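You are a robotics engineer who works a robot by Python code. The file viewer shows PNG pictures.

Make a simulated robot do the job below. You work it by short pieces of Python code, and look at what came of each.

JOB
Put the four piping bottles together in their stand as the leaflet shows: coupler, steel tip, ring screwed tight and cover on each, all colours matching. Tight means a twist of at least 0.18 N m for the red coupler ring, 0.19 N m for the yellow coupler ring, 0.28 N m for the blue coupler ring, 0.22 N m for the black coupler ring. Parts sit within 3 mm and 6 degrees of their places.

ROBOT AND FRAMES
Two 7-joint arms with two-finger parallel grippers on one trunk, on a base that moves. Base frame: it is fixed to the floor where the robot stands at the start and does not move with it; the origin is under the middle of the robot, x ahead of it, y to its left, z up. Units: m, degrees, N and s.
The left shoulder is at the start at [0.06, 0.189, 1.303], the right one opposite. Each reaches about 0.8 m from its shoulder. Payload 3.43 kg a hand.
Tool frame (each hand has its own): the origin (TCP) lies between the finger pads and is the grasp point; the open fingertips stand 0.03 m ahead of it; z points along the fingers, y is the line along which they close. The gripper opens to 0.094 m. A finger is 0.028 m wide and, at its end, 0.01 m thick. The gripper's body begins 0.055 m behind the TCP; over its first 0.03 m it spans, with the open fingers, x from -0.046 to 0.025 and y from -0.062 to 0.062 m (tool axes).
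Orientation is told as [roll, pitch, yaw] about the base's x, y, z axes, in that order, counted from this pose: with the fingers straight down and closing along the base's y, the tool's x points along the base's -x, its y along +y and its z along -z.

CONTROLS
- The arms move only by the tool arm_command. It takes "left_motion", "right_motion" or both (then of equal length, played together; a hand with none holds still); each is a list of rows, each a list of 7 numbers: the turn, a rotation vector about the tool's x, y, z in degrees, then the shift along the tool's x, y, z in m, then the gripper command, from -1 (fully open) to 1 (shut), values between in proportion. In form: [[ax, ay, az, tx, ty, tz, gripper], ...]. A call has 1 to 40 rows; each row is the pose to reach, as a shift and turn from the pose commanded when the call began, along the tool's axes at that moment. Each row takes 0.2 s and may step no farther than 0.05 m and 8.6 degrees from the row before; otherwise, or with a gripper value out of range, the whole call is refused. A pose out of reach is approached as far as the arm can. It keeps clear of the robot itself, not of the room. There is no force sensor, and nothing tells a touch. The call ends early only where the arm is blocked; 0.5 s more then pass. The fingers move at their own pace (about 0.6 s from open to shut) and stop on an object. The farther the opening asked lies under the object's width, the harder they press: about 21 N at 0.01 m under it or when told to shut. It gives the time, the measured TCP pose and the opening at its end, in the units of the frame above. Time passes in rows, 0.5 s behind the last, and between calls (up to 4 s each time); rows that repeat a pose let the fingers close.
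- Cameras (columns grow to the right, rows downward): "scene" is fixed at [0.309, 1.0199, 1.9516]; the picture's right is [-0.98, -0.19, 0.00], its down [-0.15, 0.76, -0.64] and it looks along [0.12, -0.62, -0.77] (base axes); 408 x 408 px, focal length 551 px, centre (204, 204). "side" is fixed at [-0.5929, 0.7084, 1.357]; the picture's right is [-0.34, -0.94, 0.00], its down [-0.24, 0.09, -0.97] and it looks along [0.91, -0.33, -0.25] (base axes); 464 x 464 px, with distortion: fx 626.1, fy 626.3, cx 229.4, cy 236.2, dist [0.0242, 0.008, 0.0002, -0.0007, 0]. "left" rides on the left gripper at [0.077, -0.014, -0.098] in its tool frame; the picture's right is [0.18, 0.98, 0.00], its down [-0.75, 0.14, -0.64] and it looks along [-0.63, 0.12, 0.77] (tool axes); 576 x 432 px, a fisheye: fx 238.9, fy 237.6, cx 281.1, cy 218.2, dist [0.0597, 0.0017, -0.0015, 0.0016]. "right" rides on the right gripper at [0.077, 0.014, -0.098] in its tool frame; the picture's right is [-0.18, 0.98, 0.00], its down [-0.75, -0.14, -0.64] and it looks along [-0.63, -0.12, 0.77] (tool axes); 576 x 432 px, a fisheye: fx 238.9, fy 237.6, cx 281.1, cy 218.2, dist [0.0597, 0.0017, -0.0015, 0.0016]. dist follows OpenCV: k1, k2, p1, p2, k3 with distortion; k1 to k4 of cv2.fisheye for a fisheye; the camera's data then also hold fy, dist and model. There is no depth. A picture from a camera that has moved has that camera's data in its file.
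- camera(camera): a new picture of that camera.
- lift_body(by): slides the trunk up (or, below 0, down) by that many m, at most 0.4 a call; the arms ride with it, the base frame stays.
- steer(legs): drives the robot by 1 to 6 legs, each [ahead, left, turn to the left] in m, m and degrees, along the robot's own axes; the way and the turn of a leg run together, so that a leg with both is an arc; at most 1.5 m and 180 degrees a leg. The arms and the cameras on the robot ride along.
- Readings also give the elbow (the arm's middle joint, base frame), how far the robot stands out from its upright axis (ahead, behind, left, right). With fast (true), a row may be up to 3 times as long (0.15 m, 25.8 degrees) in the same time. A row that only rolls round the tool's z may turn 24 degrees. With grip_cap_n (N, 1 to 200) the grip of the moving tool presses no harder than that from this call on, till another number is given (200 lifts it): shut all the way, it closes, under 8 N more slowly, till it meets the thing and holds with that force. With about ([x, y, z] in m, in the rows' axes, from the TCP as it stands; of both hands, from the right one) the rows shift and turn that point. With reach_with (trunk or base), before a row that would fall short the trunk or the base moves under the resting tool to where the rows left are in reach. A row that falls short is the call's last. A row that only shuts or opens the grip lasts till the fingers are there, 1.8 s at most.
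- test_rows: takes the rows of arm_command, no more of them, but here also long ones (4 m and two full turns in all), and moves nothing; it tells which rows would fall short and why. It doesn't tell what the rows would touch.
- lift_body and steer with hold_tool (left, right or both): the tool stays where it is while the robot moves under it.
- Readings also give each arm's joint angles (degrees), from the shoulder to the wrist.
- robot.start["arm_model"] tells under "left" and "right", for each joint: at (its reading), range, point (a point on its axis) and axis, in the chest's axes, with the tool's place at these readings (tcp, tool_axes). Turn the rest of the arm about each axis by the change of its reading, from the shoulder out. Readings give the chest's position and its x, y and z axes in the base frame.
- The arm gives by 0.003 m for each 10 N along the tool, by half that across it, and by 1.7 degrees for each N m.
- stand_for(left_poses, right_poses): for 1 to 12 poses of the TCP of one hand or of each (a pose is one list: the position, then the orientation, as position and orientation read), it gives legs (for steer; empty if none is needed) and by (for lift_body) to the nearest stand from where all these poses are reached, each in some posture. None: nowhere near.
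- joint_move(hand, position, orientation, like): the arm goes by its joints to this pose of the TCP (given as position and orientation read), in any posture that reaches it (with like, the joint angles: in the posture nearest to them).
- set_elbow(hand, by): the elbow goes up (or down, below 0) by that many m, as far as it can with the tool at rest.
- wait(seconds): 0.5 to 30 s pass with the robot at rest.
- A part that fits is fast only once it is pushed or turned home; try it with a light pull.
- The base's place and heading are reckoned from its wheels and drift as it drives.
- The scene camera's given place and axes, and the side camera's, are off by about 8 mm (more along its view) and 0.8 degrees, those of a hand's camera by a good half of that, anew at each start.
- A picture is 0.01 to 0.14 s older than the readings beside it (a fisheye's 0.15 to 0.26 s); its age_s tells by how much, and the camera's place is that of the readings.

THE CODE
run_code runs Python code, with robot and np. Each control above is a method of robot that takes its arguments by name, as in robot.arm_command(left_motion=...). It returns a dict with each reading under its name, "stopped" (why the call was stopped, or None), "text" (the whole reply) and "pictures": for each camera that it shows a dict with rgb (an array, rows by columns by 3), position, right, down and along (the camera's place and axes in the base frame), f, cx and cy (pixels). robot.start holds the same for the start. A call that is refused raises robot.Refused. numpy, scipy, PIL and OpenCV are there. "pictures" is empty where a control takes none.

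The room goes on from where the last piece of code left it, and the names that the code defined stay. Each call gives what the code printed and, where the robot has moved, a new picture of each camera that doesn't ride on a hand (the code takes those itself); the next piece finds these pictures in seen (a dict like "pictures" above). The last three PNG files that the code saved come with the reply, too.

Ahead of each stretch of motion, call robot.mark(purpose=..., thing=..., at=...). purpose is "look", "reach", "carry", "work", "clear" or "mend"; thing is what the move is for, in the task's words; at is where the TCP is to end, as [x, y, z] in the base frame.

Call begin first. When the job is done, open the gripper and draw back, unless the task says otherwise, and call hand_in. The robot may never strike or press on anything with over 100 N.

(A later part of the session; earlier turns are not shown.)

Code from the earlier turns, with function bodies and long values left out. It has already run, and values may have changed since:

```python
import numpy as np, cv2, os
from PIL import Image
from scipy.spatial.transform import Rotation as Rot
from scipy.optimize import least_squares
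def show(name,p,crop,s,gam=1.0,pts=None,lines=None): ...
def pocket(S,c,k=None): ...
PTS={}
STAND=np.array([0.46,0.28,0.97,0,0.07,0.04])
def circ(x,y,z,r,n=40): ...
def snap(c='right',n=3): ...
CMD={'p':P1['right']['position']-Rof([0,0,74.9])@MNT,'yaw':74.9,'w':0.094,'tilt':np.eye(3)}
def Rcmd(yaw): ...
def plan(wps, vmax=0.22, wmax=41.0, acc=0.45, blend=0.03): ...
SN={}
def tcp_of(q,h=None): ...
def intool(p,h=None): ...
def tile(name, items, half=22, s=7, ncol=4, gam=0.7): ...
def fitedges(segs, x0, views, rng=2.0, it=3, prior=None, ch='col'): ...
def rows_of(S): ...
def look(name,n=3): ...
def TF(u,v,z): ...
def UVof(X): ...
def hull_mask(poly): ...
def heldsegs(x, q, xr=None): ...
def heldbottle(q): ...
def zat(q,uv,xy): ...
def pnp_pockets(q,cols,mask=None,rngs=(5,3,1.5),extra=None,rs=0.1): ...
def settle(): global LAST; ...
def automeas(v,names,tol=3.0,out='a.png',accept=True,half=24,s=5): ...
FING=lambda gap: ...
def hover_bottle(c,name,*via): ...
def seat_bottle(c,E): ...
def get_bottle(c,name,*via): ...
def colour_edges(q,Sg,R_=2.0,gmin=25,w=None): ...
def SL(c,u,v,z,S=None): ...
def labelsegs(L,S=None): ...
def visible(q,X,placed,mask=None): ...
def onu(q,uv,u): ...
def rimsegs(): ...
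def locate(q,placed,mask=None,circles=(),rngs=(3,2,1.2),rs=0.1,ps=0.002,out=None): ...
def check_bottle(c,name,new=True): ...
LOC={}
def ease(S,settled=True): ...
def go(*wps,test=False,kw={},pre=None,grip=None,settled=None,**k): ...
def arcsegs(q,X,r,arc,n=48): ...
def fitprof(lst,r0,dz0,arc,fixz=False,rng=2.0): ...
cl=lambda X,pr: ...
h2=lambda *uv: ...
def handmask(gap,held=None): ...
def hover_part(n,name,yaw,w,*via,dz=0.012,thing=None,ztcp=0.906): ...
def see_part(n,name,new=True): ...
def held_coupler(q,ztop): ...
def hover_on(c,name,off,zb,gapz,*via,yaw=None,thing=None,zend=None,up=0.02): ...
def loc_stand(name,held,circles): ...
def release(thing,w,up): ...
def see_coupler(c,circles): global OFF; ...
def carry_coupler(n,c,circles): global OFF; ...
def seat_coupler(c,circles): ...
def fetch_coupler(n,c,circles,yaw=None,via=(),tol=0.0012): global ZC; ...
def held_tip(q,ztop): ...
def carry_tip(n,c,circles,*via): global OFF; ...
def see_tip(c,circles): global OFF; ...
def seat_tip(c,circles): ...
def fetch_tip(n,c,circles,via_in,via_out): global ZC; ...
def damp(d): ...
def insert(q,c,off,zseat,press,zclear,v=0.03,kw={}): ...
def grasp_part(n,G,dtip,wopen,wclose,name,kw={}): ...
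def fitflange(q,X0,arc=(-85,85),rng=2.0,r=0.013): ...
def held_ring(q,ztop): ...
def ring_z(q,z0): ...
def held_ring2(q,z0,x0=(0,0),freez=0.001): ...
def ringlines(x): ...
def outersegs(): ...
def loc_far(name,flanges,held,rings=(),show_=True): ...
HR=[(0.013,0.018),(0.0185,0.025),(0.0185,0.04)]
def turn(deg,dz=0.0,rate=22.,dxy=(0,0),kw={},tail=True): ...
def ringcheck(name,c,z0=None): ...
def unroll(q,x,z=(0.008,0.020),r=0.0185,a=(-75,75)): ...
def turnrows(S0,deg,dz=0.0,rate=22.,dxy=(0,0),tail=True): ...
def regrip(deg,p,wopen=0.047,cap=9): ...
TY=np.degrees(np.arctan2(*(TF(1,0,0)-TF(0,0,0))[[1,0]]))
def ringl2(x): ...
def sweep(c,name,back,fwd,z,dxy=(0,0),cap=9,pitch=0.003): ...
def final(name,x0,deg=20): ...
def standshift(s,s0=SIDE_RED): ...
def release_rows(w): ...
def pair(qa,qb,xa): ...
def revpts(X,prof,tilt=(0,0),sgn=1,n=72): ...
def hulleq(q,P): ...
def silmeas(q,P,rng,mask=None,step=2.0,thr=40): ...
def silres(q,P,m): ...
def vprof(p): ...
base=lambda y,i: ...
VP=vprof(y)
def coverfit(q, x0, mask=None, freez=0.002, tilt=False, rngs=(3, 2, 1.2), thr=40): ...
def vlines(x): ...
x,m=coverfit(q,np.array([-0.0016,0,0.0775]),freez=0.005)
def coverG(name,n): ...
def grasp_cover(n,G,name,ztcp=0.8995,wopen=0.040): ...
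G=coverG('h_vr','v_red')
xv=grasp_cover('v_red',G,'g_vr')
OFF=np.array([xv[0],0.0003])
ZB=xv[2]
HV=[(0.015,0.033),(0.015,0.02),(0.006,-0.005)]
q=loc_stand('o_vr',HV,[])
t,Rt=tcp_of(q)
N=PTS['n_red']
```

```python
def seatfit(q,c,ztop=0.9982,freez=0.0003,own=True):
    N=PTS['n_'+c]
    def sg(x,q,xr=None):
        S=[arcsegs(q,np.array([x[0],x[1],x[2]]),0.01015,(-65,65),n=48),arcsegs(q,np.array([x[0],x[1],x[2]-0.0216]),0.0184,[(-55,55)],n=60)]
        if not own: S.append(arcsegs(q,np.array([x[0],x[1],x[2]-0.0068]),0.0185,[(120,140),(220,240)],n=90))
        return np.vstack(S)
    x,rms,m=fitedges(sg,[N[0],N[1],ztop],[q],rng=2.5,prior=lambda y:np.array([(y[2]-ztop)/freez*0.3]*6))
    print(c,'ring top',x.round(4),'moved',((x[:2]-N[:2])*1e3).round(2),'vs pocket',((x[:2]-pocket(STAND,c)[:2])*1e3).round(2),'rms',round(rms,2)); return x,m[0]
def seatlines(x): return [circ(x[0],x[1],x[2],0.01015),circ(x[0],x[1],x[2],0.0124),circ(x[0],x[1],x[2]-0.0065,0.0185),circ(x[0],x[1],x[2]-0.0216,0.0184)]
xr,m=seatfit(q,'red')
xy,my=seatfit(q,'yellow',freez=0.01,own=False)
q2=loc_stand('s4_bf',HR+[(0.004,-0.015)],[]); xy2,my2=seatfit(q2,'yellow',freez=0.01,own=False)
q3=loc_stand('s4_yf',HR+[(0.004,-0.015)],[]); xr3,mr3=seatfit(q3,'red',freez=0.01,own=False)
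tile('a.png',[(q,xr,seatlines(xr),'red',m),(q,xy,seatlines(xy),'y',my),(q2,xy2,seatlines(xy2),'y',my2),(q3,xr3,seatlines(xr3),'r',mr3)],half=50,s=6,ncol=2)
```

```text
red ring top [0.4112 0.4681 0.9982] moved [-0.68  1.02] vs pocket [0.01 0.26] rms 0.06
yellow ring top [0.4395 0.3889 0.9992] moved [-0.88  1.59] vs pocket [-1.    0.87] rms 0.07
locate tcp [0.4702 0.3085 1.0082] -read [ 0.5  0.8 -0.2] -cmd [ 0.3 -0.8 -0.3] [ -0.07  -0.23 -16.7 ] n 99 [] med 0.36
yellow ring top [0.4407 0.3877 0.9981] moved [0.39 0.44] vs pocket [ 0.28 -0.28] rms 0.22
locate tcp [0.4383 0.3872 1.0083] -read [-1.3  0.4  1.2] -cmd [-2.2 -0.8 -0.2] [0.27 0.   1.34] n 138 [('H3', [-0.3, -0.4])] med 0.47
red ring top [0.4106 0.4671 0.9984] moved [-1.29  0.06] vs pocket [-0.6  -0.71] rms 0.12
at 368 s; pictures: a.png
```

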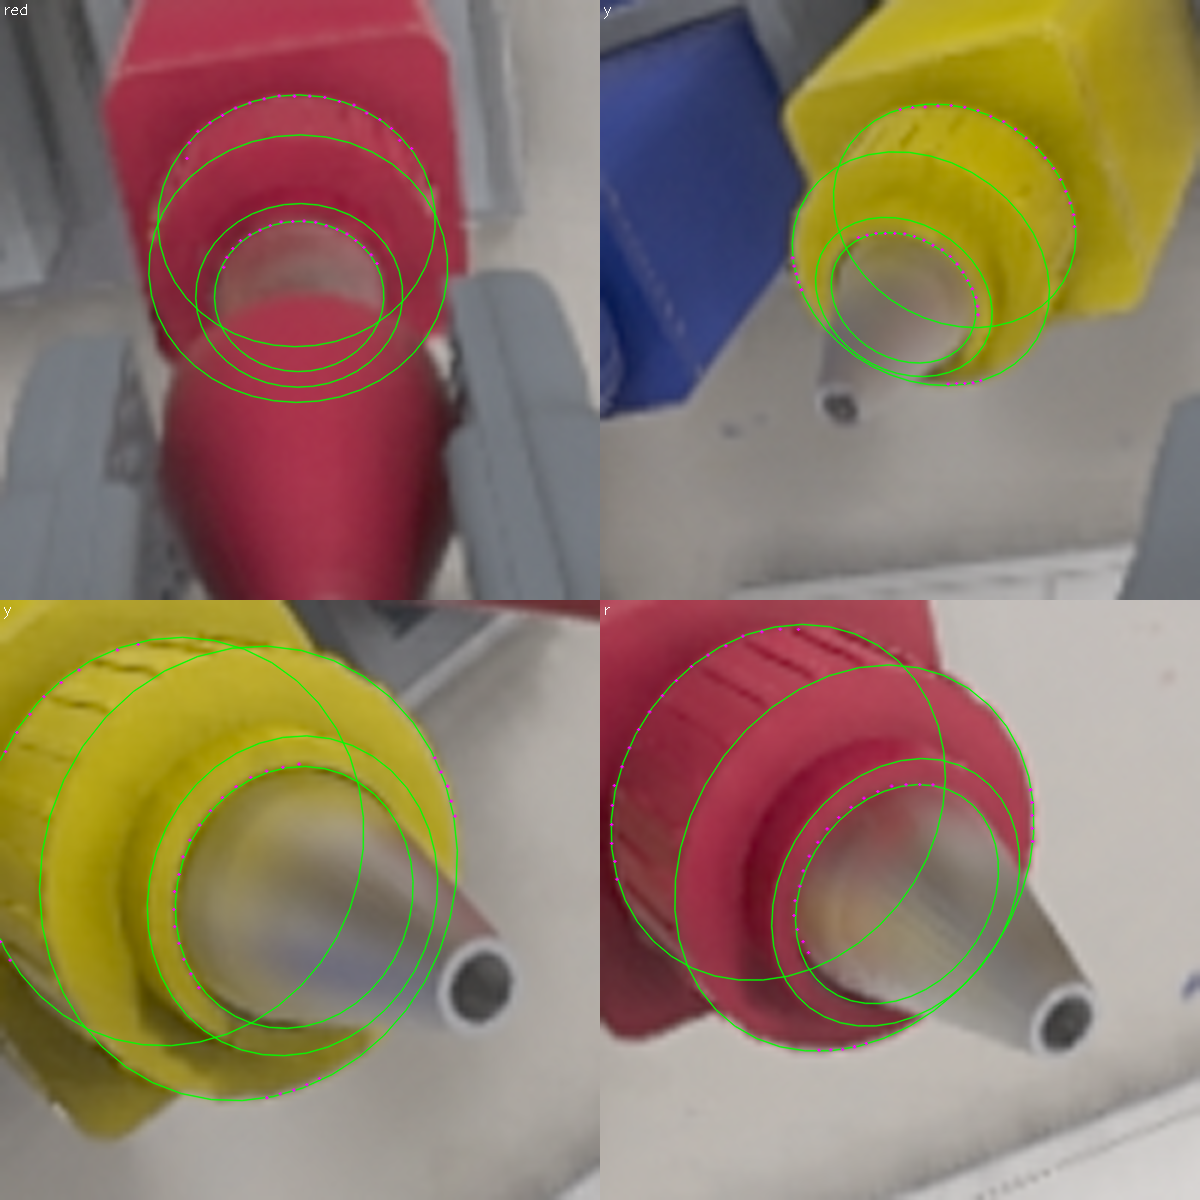

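```python
PTS['n_red'][:2]=xr[:2]
OFF=np.array([-0.0014,0.0003]); ZB=0.0325
robot.mark(purpose='work',thing='red cover',at=[float(xr[0]),float(xr[1]),1.024])
insert(q,'red',OFF,ZB+0.006,0.005,0.008,v=0.03)
def covercheck(name,c,x0):
    look(name); q=loc_stand(name,HV,[]); t,Rt=tcp_of(q)
    x,m=coverfit(q,x0,handmask(LAST['right_finger_gap']),freez=0.001)
    print('cover bottom z',(t[2]-x[2]).round(4),'neck in tool',((PTS['n_'+c]-t)@Rt*1e3).round(2))
    N=PTS['n_'+c]; show('b1.png',intool(q),(215,120,365,255),5,0.7,lines=vlines(np.r_[x0,0,0])); show('b2.png',q,(215,120,365,255),5,0.7,lines=[circ(*N[:2],0.9917,0.0149),circ(*N[:2],0.9917,0.0185),circ(*N[:2],0.9766,0.0184)])
    Image.fromarray(np.hstack([np.array(Image.open('b1.png')),np.array(Image.open('b2.png'))])).save('b.png')
    s=snap('side'); show('a.png',s,(135,230,305,330),6,0.8); show('c.png',q,(0,0,576,432),2,0.8); return q
q=covercheck('i_vr','red',np.r_[OFF,ZB])
```

```text
shift [ 0.33 -0.74  0.  ] drop 40.6
t 369.8 cmd [0.4098 0.4673 1.0192] 20.1 err [-0.  -0.3  3.6] tilt [ 0.35 -0.09] yaw 19.9 gap 0.0295 q [-4.6, 60.7, 16.1, 61.7, -0.1, 41.2, 59.7] stop None
i_vr read-cmd [0.1 0.4 4.2] tilt [ 0.34 -0.13] yaw 19.9
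locate tcp [0.4094 0.4672 1.0241] -read [-0.5 -0.5  0.8] -cmd [-0.4 -0.1  4.9] [ 0.27 -0.3  19.91] n 138 [('H2', [-0.1, -0.1])] med 0.46
cover bottom in tool [-1.08  0.33 31.55] tilt [0. 0.] n 56 rms 0.15
cover bottom z 0.9926 neck in tool [-1.780e+00  3.000e-02  3.845e+01]
at 370 s; pictures: scene, side, b.png, a.png, c.png
```

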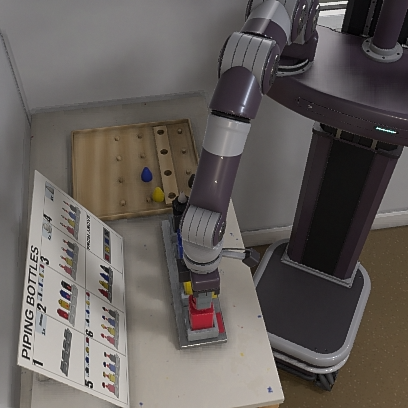

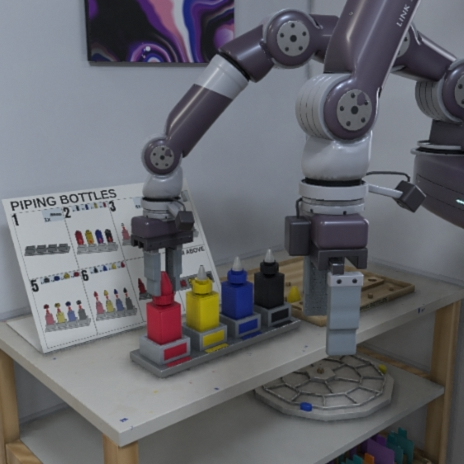

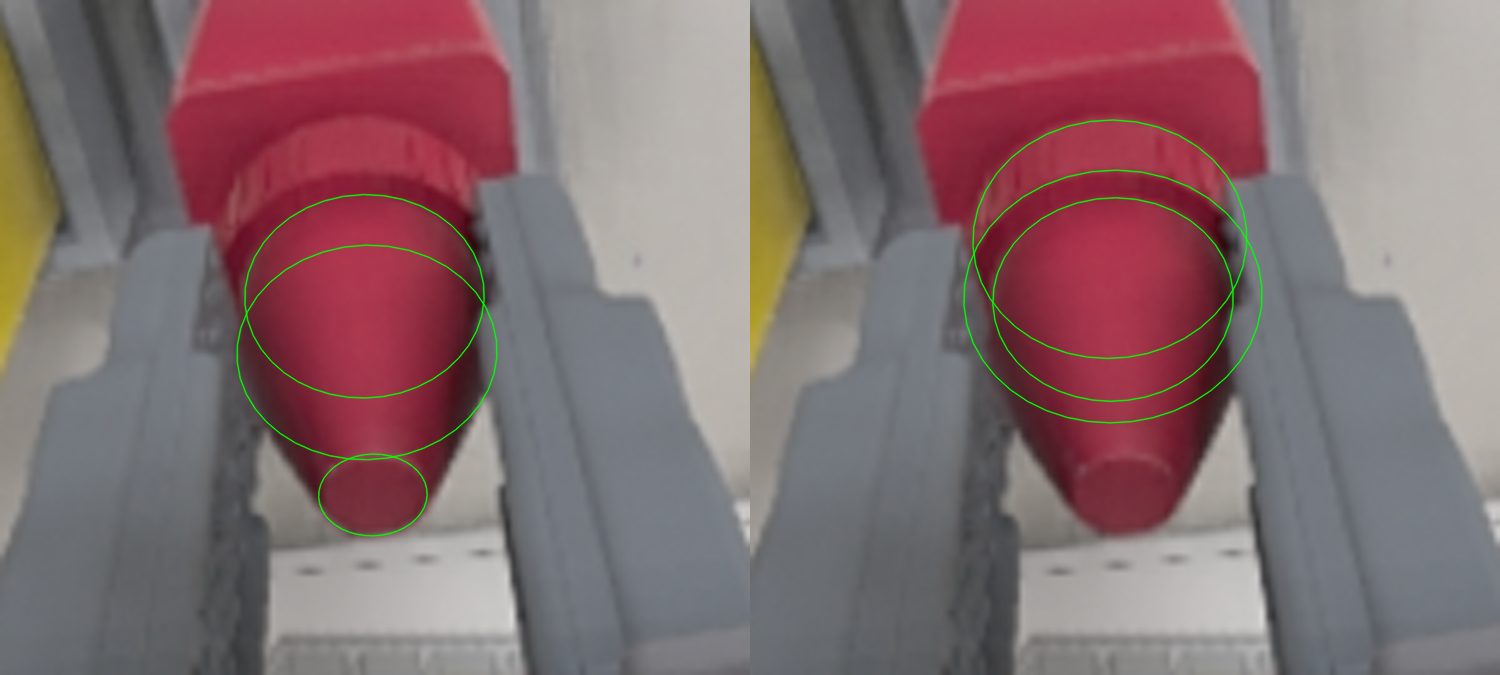

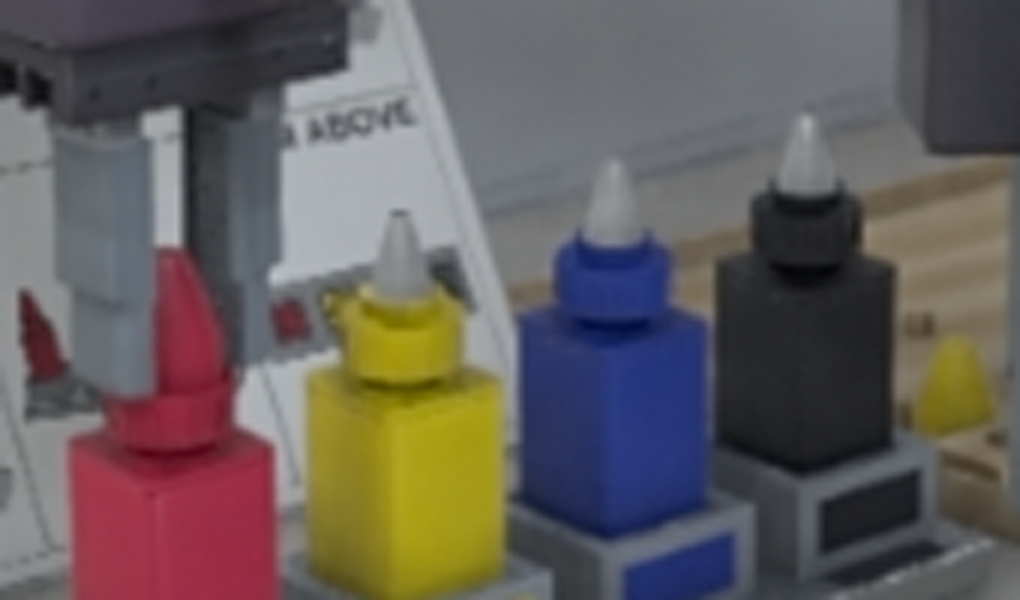

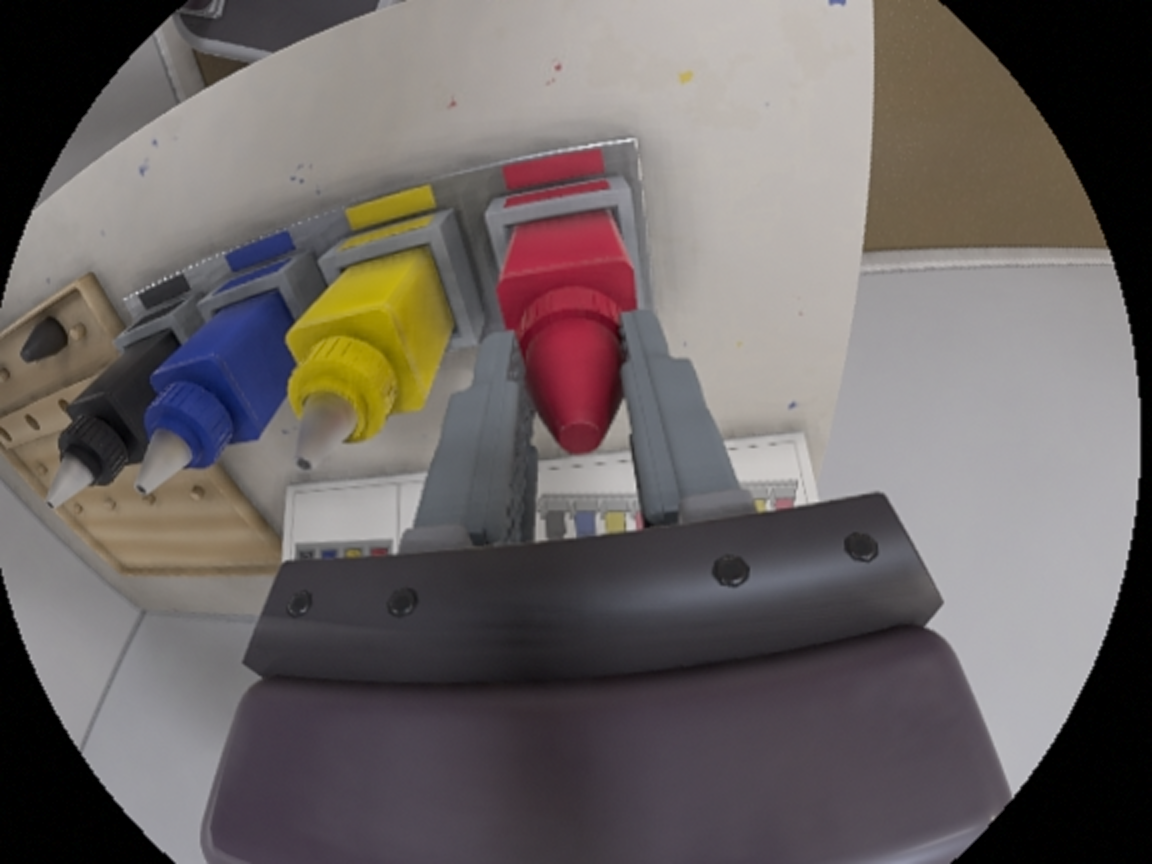

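```python
go(dict(d=[0,0,0.0078],v=0.025))
q=covercheck('p_vr','red',np.r_[OFF,ZB])
```

```text
t 370.8 cmd [0.4098 0.4673 1.027 ] 20.1 err [ 0.7 -2.2 -1.3] tilt [0.32 0.01] yaw 19.9 gap 0.0295 q [-4.5, 59.7, 16.3, 62.5, 0.1, 41.1, 59.4] stop None
p_vr read-cmd [ 0.8 -1.3 -0.5] tilt [ 0.38 -0.03] yaw 19.94
locate tcp [0.41  0.467 1.026] -read [-0.6  1.  -0.5] -cmd [ 0.2 -0.3 -1. ] [ 0.32 -0.21 19.93] n 138 [('H2', [-0.1, -0.1]), ('H3', [-0.2, -0.3])] med 0.47
cover bottom in tool [-1.02  0.3  31.47] tilt [0. 0.] n 55 rms 0.18
cover bottom z 0.9945 neck in tool [-1.35  0.38 40.3 ]
at 371 s; pictures: scene, side, b.png, a.png, c.png
```

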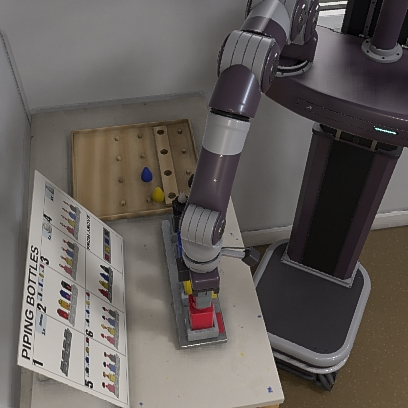

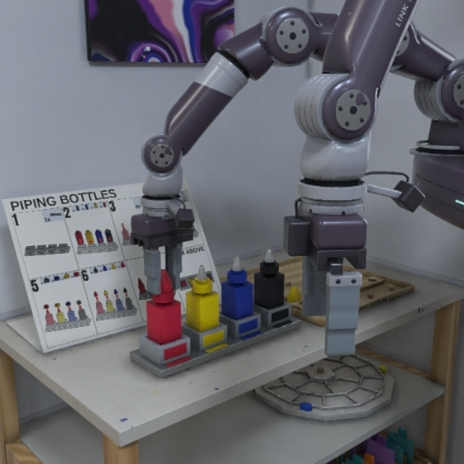

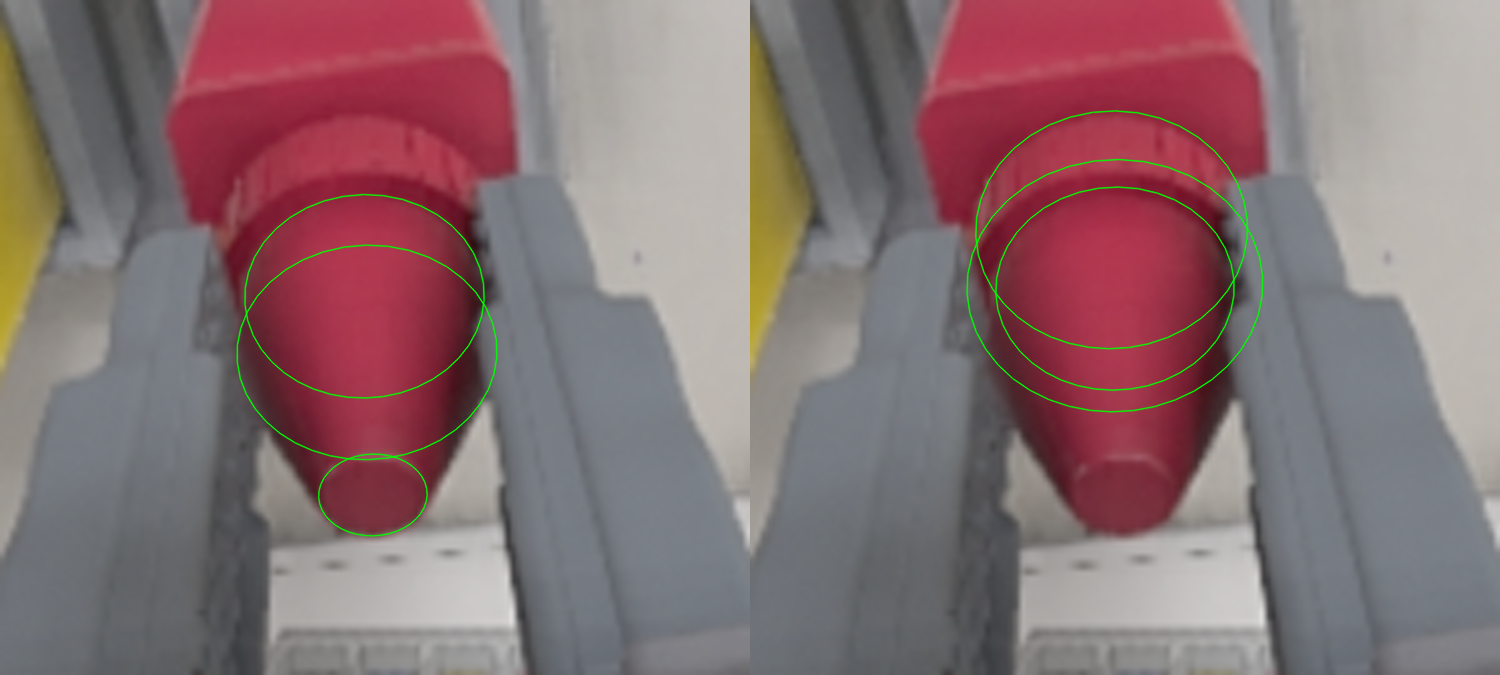

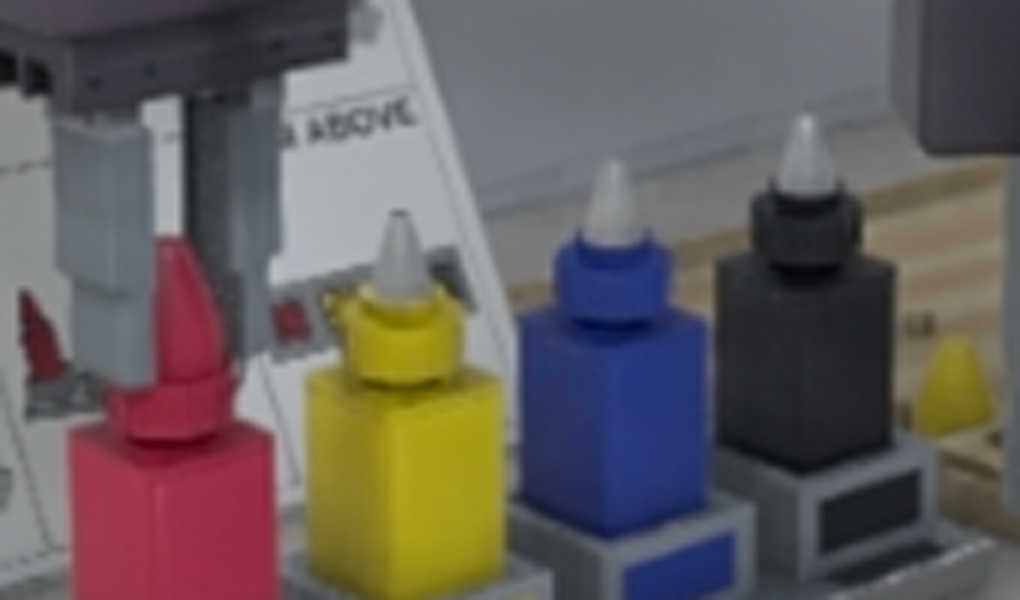

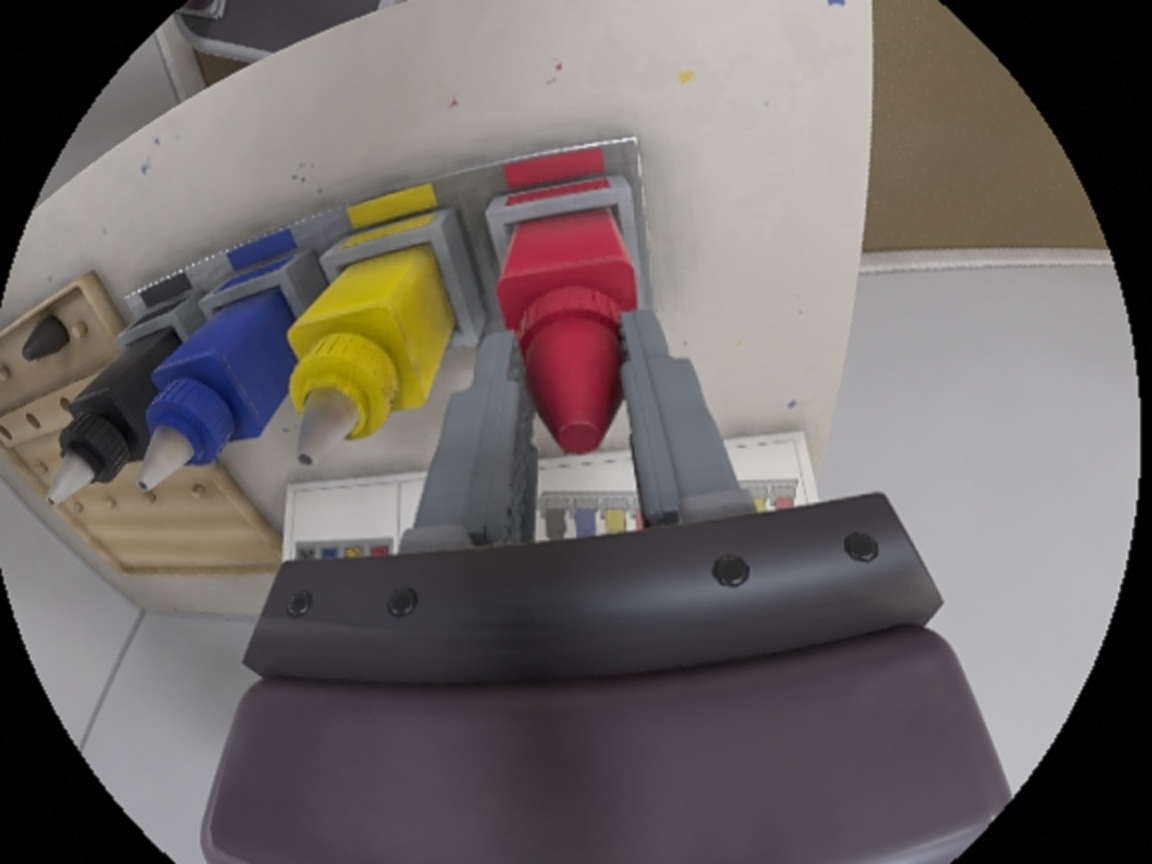

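```python
go(dict(d=[0,0,-0.0038],v=0.02))
release('red cover',0.044,0.047)
G=hover_part('v_yellow','h_vy',TY,0.044,dict(p=TF(0.58,-0.05,1.07),b=0.06),thing='yellow cover',ztcp=0.8995)
G=coverG('h_vy','v_yellow'); show('b.png',LOC['h_vy'],(0,0,576,432),2,0.8)
s=snap('side'); show('c.png',s,(120,230,330,390),5,0.8)
```

```text
t 371.7 cmd [0.4098 0.4673 1.0232] 20.1 err [ 0.8 -0.7  0.7] tilt [ 0.22 -0.03] yaw 19.9 gap 0.0295 q [-4.5, 60.2, 16.3, 62.1, 0.1, 41.0, 59.5] stop None
t 373.5 cmd [0.4098 0.4673 1.0702] 20.1 err [ 0.2 -2.6 -1. ] tilt [ 0.22 -0.03] yaw 19.9 gap 0.0444 q [-4.6, 54.0, 15.7, 65.5, 0.0, 44.4, 59.6] stop None
t 378.0 cmd [0.5852 0.1271 0.9438] 20.1 err [-0.5 -1.3  1.1] tilt [-0.09 -0.03] yaw 19.9 gap 0.0444 q [44.3, 41.2, 46.0, 90.5, -0.7, 2.3, 11.4] stop None
h_vy read-cmd [ 0.1 -0.8  0.7] tilt [-0.06 -0.05] yaw 20.03
locate tcp [0.5858 0.1255 0.9439] -read [ 0.5 -0.7 -0.6] -cmd [ 0.6 -1.5  0.1] [-0.1  -0.03 20.07] n 0 [('H1', [-0.0, 0.1]), ('H2', [-0.0, -0.1]), ('H3', [0.1, 0.1]), ('H4', [-0.1, -0.0])] med 0.28
v_yellow moved [ 0.17 -0.16  0.  ] r 5.36 rms 0.19 in tool [-0.05  1.52 42.08]
cover bottom in tool [ 1.71  1.47 75.81] tilt [0. 0.] n 60 rms 0.17
floor 0.868
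at 378 s; pictures: scene, side, a.png, b.png, c.png
```

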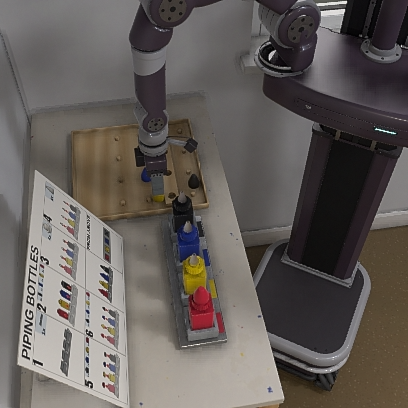

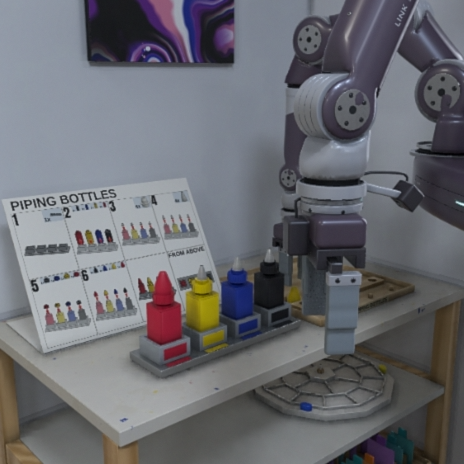

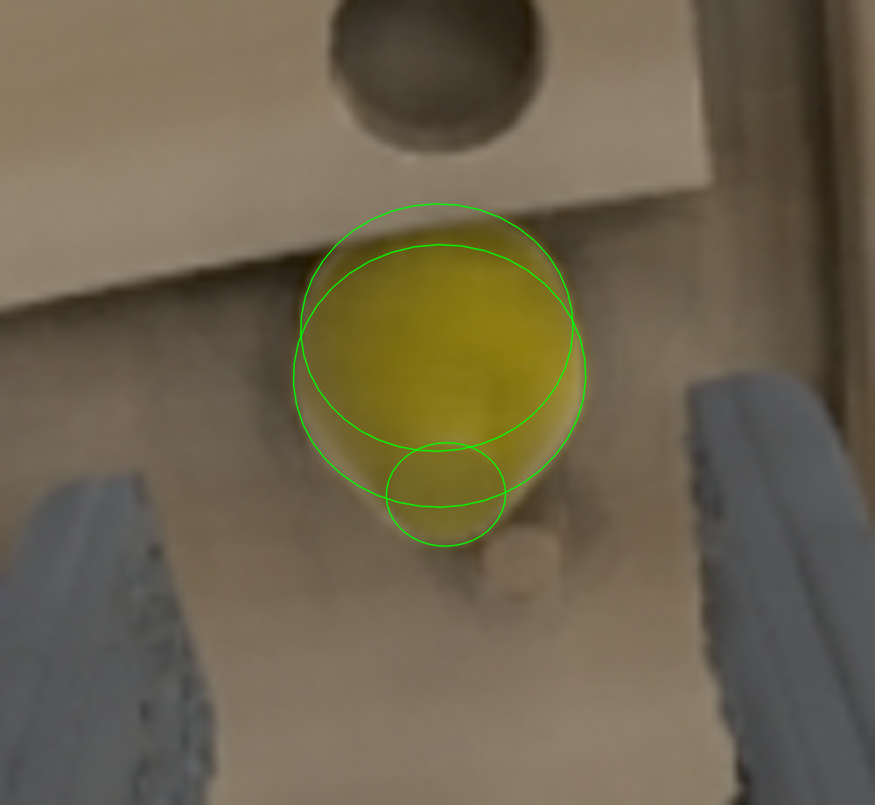

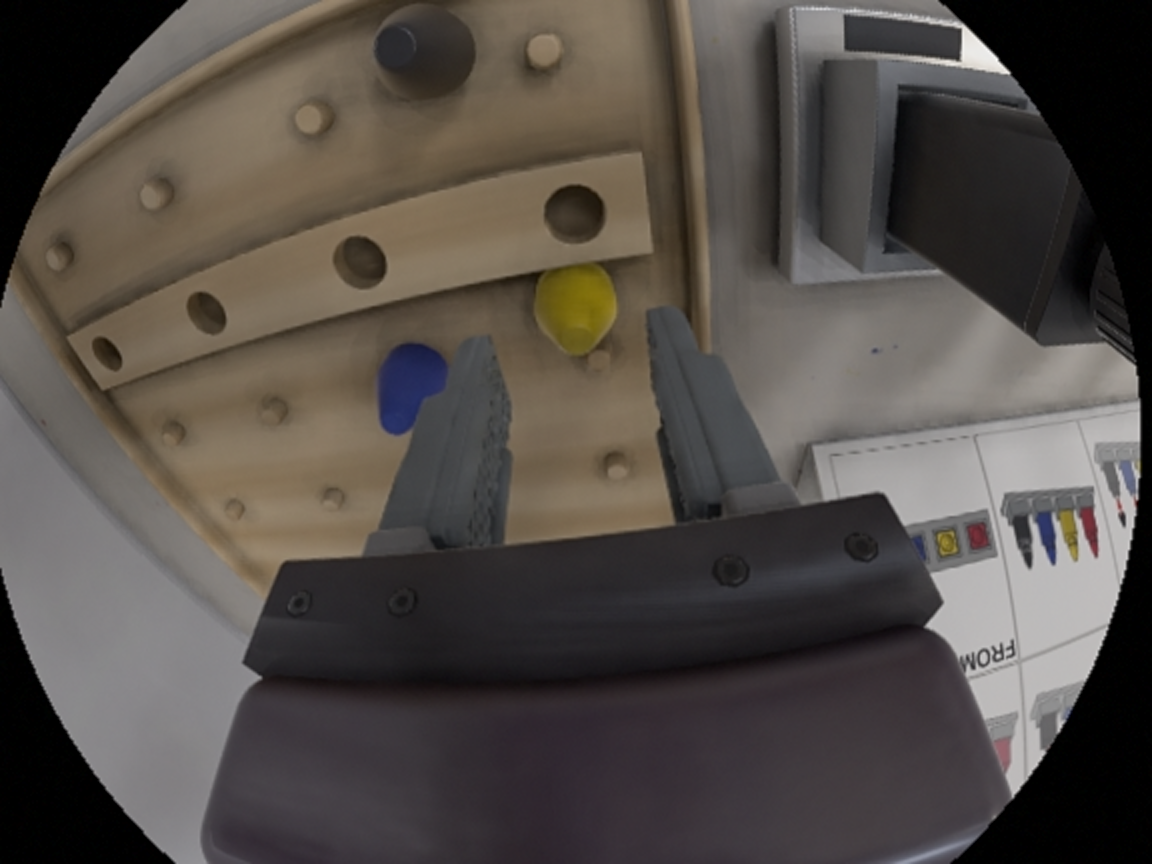

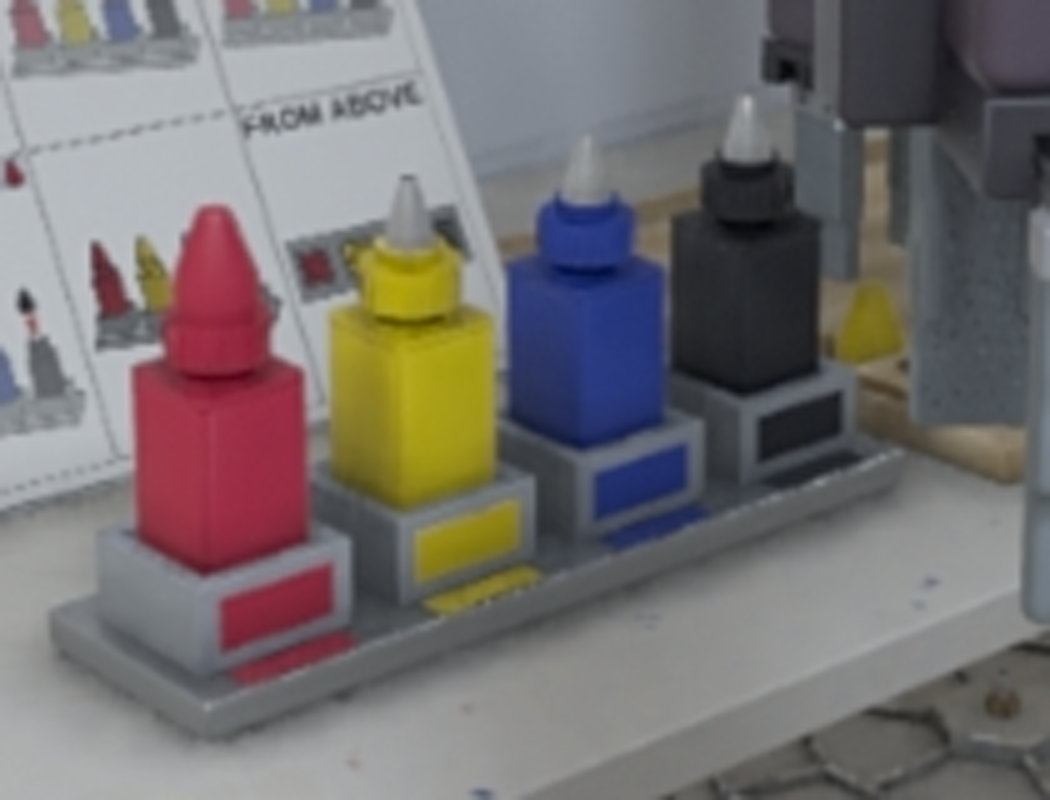

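```python
t,Rt=tcp_of(LOC['h_vy']); X=t+Rt@np.array([0.0002,0.0015,0.0787]); X[2]=0.902
xv=grasp_cover('v_yellow',(X,t),'g_vy')
```

```text
t 379.9 cmd [0.5851 0.1267 0.8995] 20.1 err [-0.7 -1.4 -0.7] tilt [-0.26  0.12] yaw 20.0 gap 0.0298 q [44.0, 43.7, 56.4, 76.5, -1.5, 3.5, 12.3] stop None
g_vy read-cmd [-0.8  0.  -0.5] tilt [-0.21  0.1 ] yaw 20.06
locate tcp [0.5844 0.1264 0.8994] -read [-0.  -0.4  0.5] -cmd [-0.8 -0.4 -0.1] [-0.23  0.17 20.1 ] n 0 [('H1', [-0.1, 0.1]), ('H2', [-0.0, -0.0]), ('H3', [0.1, 0.0]), ('H4', [-0.0, -0.1])] med 0.25
expected top in tool [-0.83  0.08 -2.58]
cover bottom in tool [-3.81  1.29 36.17] tilt [0. 0.] n 37 rms 0.29
at 380 s; pictures: scene, side, a.png
```

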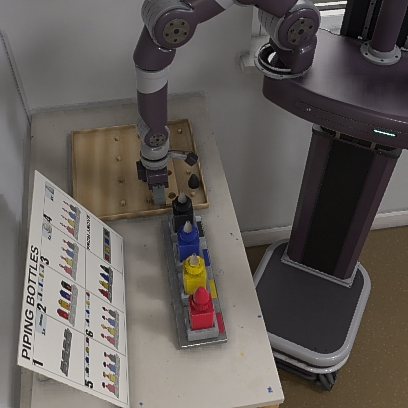

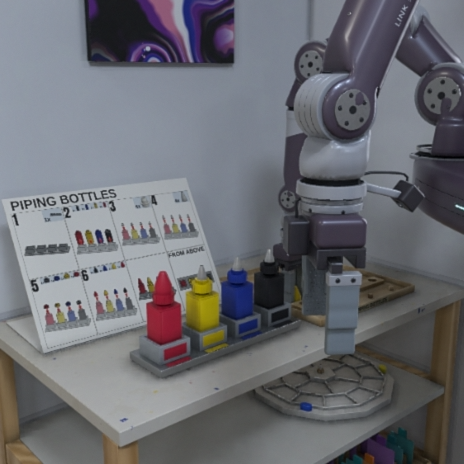

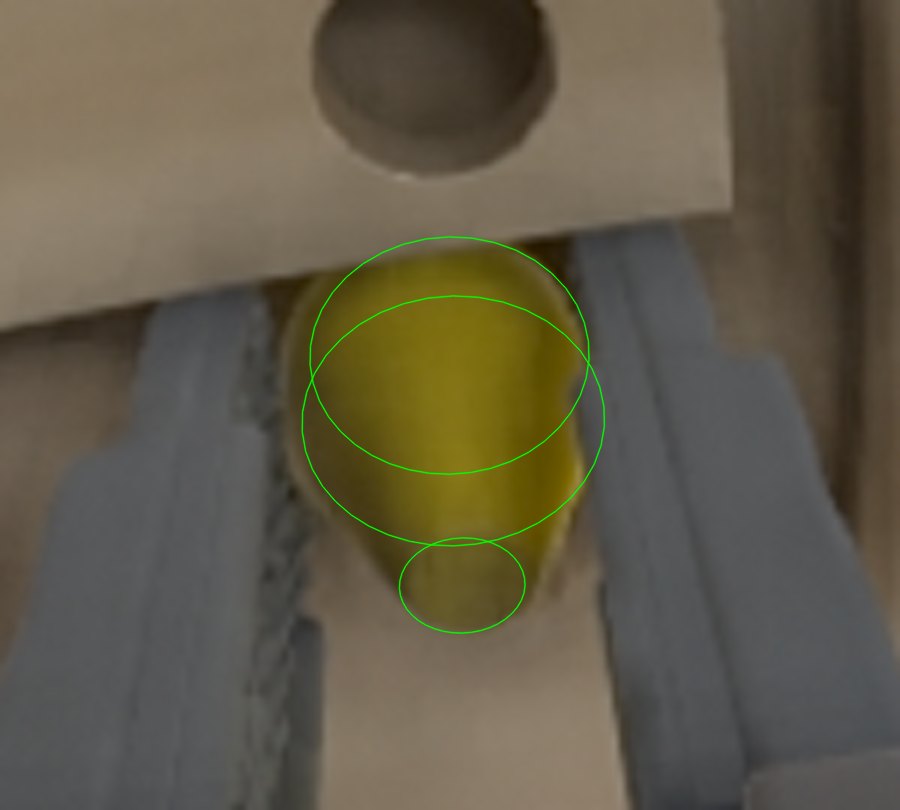

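```python
def cover_hover(c,name,OFF,ZB,*via):
    q=hover_on(c,name,OFF,ZB,0.041,*via,thing=c+' cover',zend=0.036,up=0.014)
    q=loc_stand(name,HV,[]); t,Rt=tcp_of(q)
    xv,m=coverfit(q,np.r_[OFF,ZB],handmask(LAST['right_finger_gap']),freez=0.0005)
    xr,mr=seatfit(q,c); print('ring in tool',((xr-t)@Rt*1e3).round(2))
    L=seatlines(xr)+[(l@Rt.T+t,(0,255,255)) for l in vlines(xv)]
    show('a.png',q,(225,90,350,235),7,0.7,lines=L); return q,xv,xr
PTS['n_yellow'][:2]=[0.4402,0.3881]
OFF=np.array([-0.0008,0.0003]); ZB=0.0336
q,xv,xr=cover_hover('yellow','o_vy',OFF,ZB,dict(d=[0,0,0.06],v=0.14,b=0.02),dict(p=TF(0.575,-0.06,1.073),b=0.045))
```

```text
t 383.5 cmd [0.4396 0.3875 1.0603] 20.1 err [-1.8 -1.1  0.2] tilt [-0.26  0.12] yaw 20.0 gap 0.0298 q [1.0, 34.8, 36.8, 73.3, 0.1, 35.2, 53.9] stop None
o_vy read-cmd [-1.2 -0.2  0.5] tilt [-0.19  0.15] yaw 20.0
locate tcp [0.4382 0.3882 1.0617] -read [-0.2  0.8  0.9] -cmd [-1.4  0.6  1.4] [-0.27  0.19 20.06] n 138 [('H1', [-0.2, -0.1]), ('H2', [-0.2, -0.3]), ('H3', [-0.2, -0.3])] med 0.47
cover bottom in tool [-1.6  -0.08 34.64] tilt [-0.  0.] n 37 rms 0.13
yellow ring top [0.4401 0.3883 0.9982] moved [-0.12  0.22] vs pocket [-0.38  0.33] rms 0.11
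ring in tool [-2.05 -0.2  63.51]
at 384 s; pictures: scene, side, a.png
```

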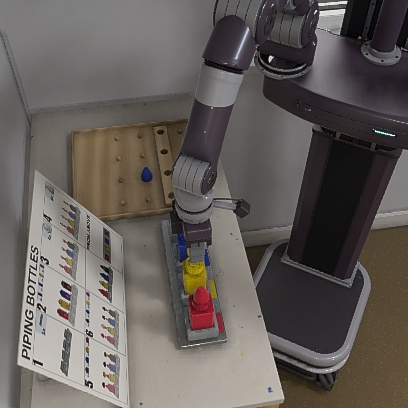

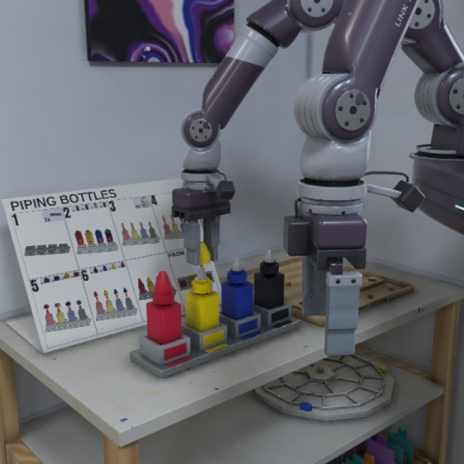

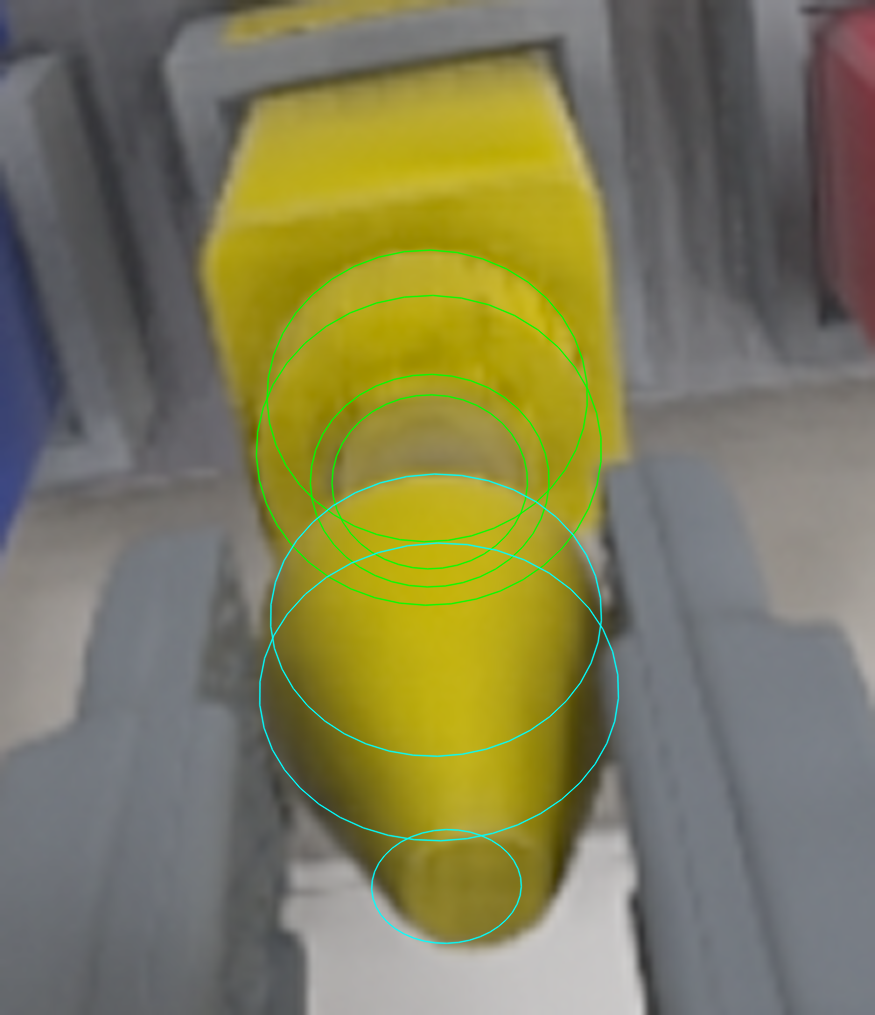

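```python
def coverfit2(q,x0,mask=None,freez=0.001,rngs=(3,2,1.5,1.2),thr=25):
    qt=intool(q); x=np.array(x0,float); P=lambda y:revpts(y[:3],VP,y[3:5],-1)
    for rg in rngs:
        m=silmeas(qt,P(x),rg,mask,step=1.5,thr=thr)
        r=least_squares(lambda y:np.r_[silres(qt,P(y),m),[(y[2]-x0[2])/freez*0.1]*6,y[3:5]/0.1*0.2],x,loss='cauchy',f_scale=0.4,x_scale=[1e-3]*3+[0.02]*2); x=r.x
    print('cover bottom in tool',(x[:3]*1e3).round(2),'tilt',np.degrees(x[3:]).round(2),'n',len(m),'rms',np.sqrt(np.median(r.fun**2)).round(2)); return x,m
mk=handmask(LAST['right_finger_gap'])
xv,m=coverfit2(q,[-0.001,-0.0002,0.0336,0,0.045],mk)
xv_r,m_r=coverfit2(LOC['o_vr'],[-0.0014,0.0003,0.0325,0,0.0],handmask(0.0295))
xv_g,m_g=coverfit2(LOC['g_vy'],[-0.001,-0.0002,0.0336,0,0.045],lambda uv:mk(uv)&(uv[:,1]>168))
tile('a.png',[(intool(q),xv[:3]-[0,0,0.02],vlines(xv),'y',m),(intool(LOC['o_vr']),xv_r[:3]-[0,0,0.02],vlines(xv_r),'r',m_r),(intool(LOC['g_vy']),xv_g[:3]-[0,0,0.02],vlines(xv_g),'g',m_g)],half=42,s=7,ncol=3)
```

```text
cover bottom in tool [ 0.5  -0.16 29.47] tilt [2.88 4.41] n 75 rms 0.16
cover bottom in tool [-3.300e-01  1.000e-02  2.967e+01] tilt [2.74 1.75] n 76 rms 0.14
cover bottom in tool [-0.29 -0.25 33.7 ] tilt [-2.27  3.7 ] n 41 rms 0.12
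at 384 s; pictures: a.png
```

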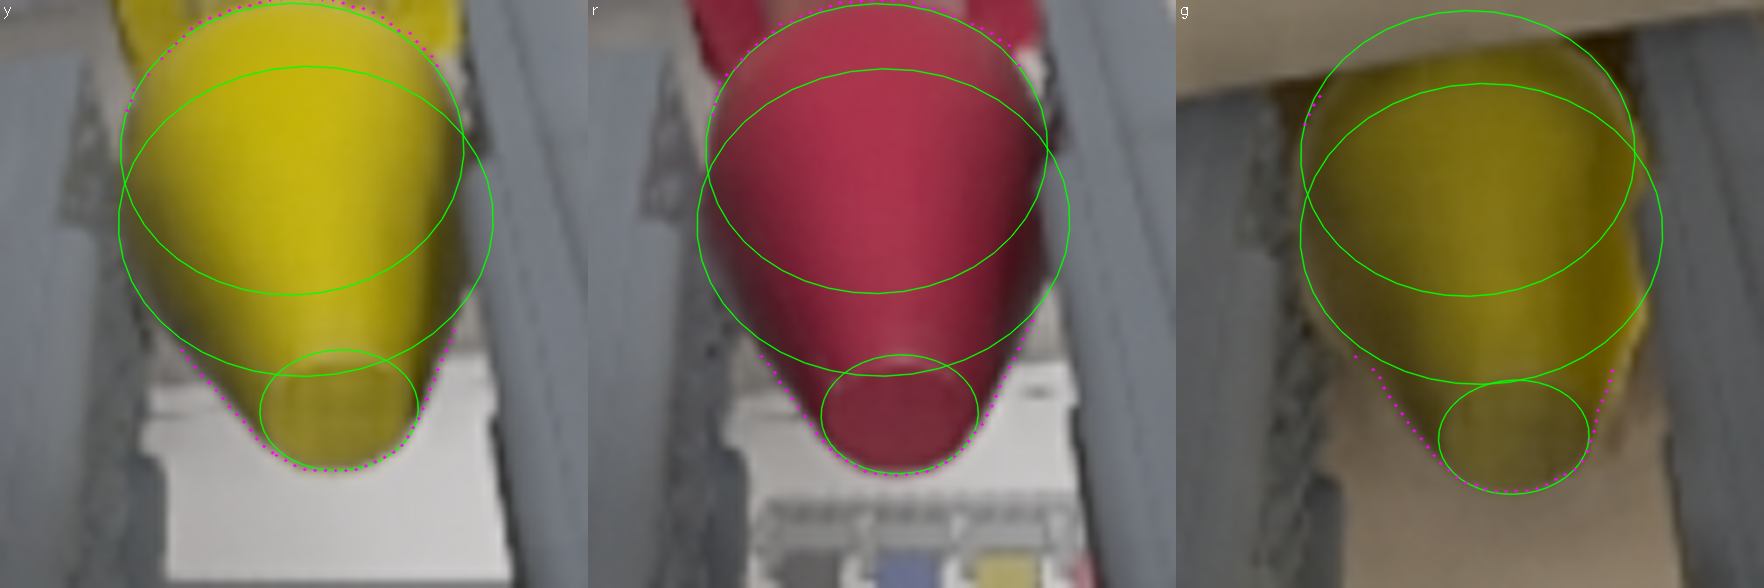

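```python
def insert_tilt(q,c,off,zb,press,tilt_tool_y,zclear=0.008,v=0.03):
    global LAST
    t,Rt=tcp_of(q); N=(PTS['n_'+c]-t)@Rt; CMD['p']=t.copy(); R=Rcmd(CMD['yaw'])
    w=np.cross(R[:,1],[0,0,1.])*tilt_tool_y     # world rotvec, degrees
    Rw=Rot.from_rotvec(np.radians(w)).as_matrix(); b=R@np.r_[off[:2],zb]; comp=b-Rw@b
    d=Rt@np.r_[N[:2]-off[:2],0]; d[2]=0; dd=damp(d); drop=N[2]-zb-0.006+press; print('shift',(d*1e3).round(2),'comp',(comp*1e3).round(2),'drop',round(drop*1e3,1),w.round(2))
    CMD['p']=CMD['p']+(d-dd)
    S=ease(plan([dict(d=dd+comp+[0,0,-zclear],v=0.018,b=0.001),dict(d=[0,0,-(drop-zclear)],v=v)]),True)
    rows=rows_of(S)
    for i,r in enumerate(rows): r[:3]=[float(a) for a in R.T@w*min(1,(i+1)/2.)]
    LAST=r=robot.arm_command(right_motion=rows); CMD['p']=S[-1][:3].copy(); CMD['tilt']=w
    print('t',r['clock'],'err',((np.array(r['right_position'])-CMD['p'])*1e3).round(1),r['right_orientation'],r['right_finger_gap'],r['stopped'])
PTS['n_yellow'][:2]=xr[:2]
OFF=np.array([-0.0012,-0.0001]); ZB=0.0334
robot.mark(purpose='work',thing='yellow cover',at=[float(xr[0]),float(xr[1]),1.025])
insert_tilt(q,'yellow',OFF,ZB,0.0055,3.0)
q=covercheck('i_vy','yellow',np.r_[OFF,ZB])
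```

```text
shift [0.85 0.26 0.  ] comp [ 0.6  -1.64 -0.04] drop 42.1 [ 2.82  1.03 -0.  ]
t 385.8 err [ 0.6 -1.2  2.9] [2.8, -0.3, 20.0] 0.0297 None
i_vy read-cmd [ 1.2 -0.8  3.6] tilt [2.69 0.41] yaw 20.05
locate tcp [0.4399 0.3865 1.0235] -read [-0.9  0.5  0.3] -cmd [ 0.3 -0.3  3.9] [ 2.68 -0.6  20.14] n 139 [('H2', [-0.1, -0.8]), ('H3', [-0.1, -0.8])] med 0.43
cover bottom in tool [-0.51  0.93 31.46] tilt [0. 0.] n 53 rms 0.38
cover bottom z 0.992 neck in tool [-0.38 -0.08 37.83]
at 386 s; pictures: scene, side, b.png, a.png, c.png
```

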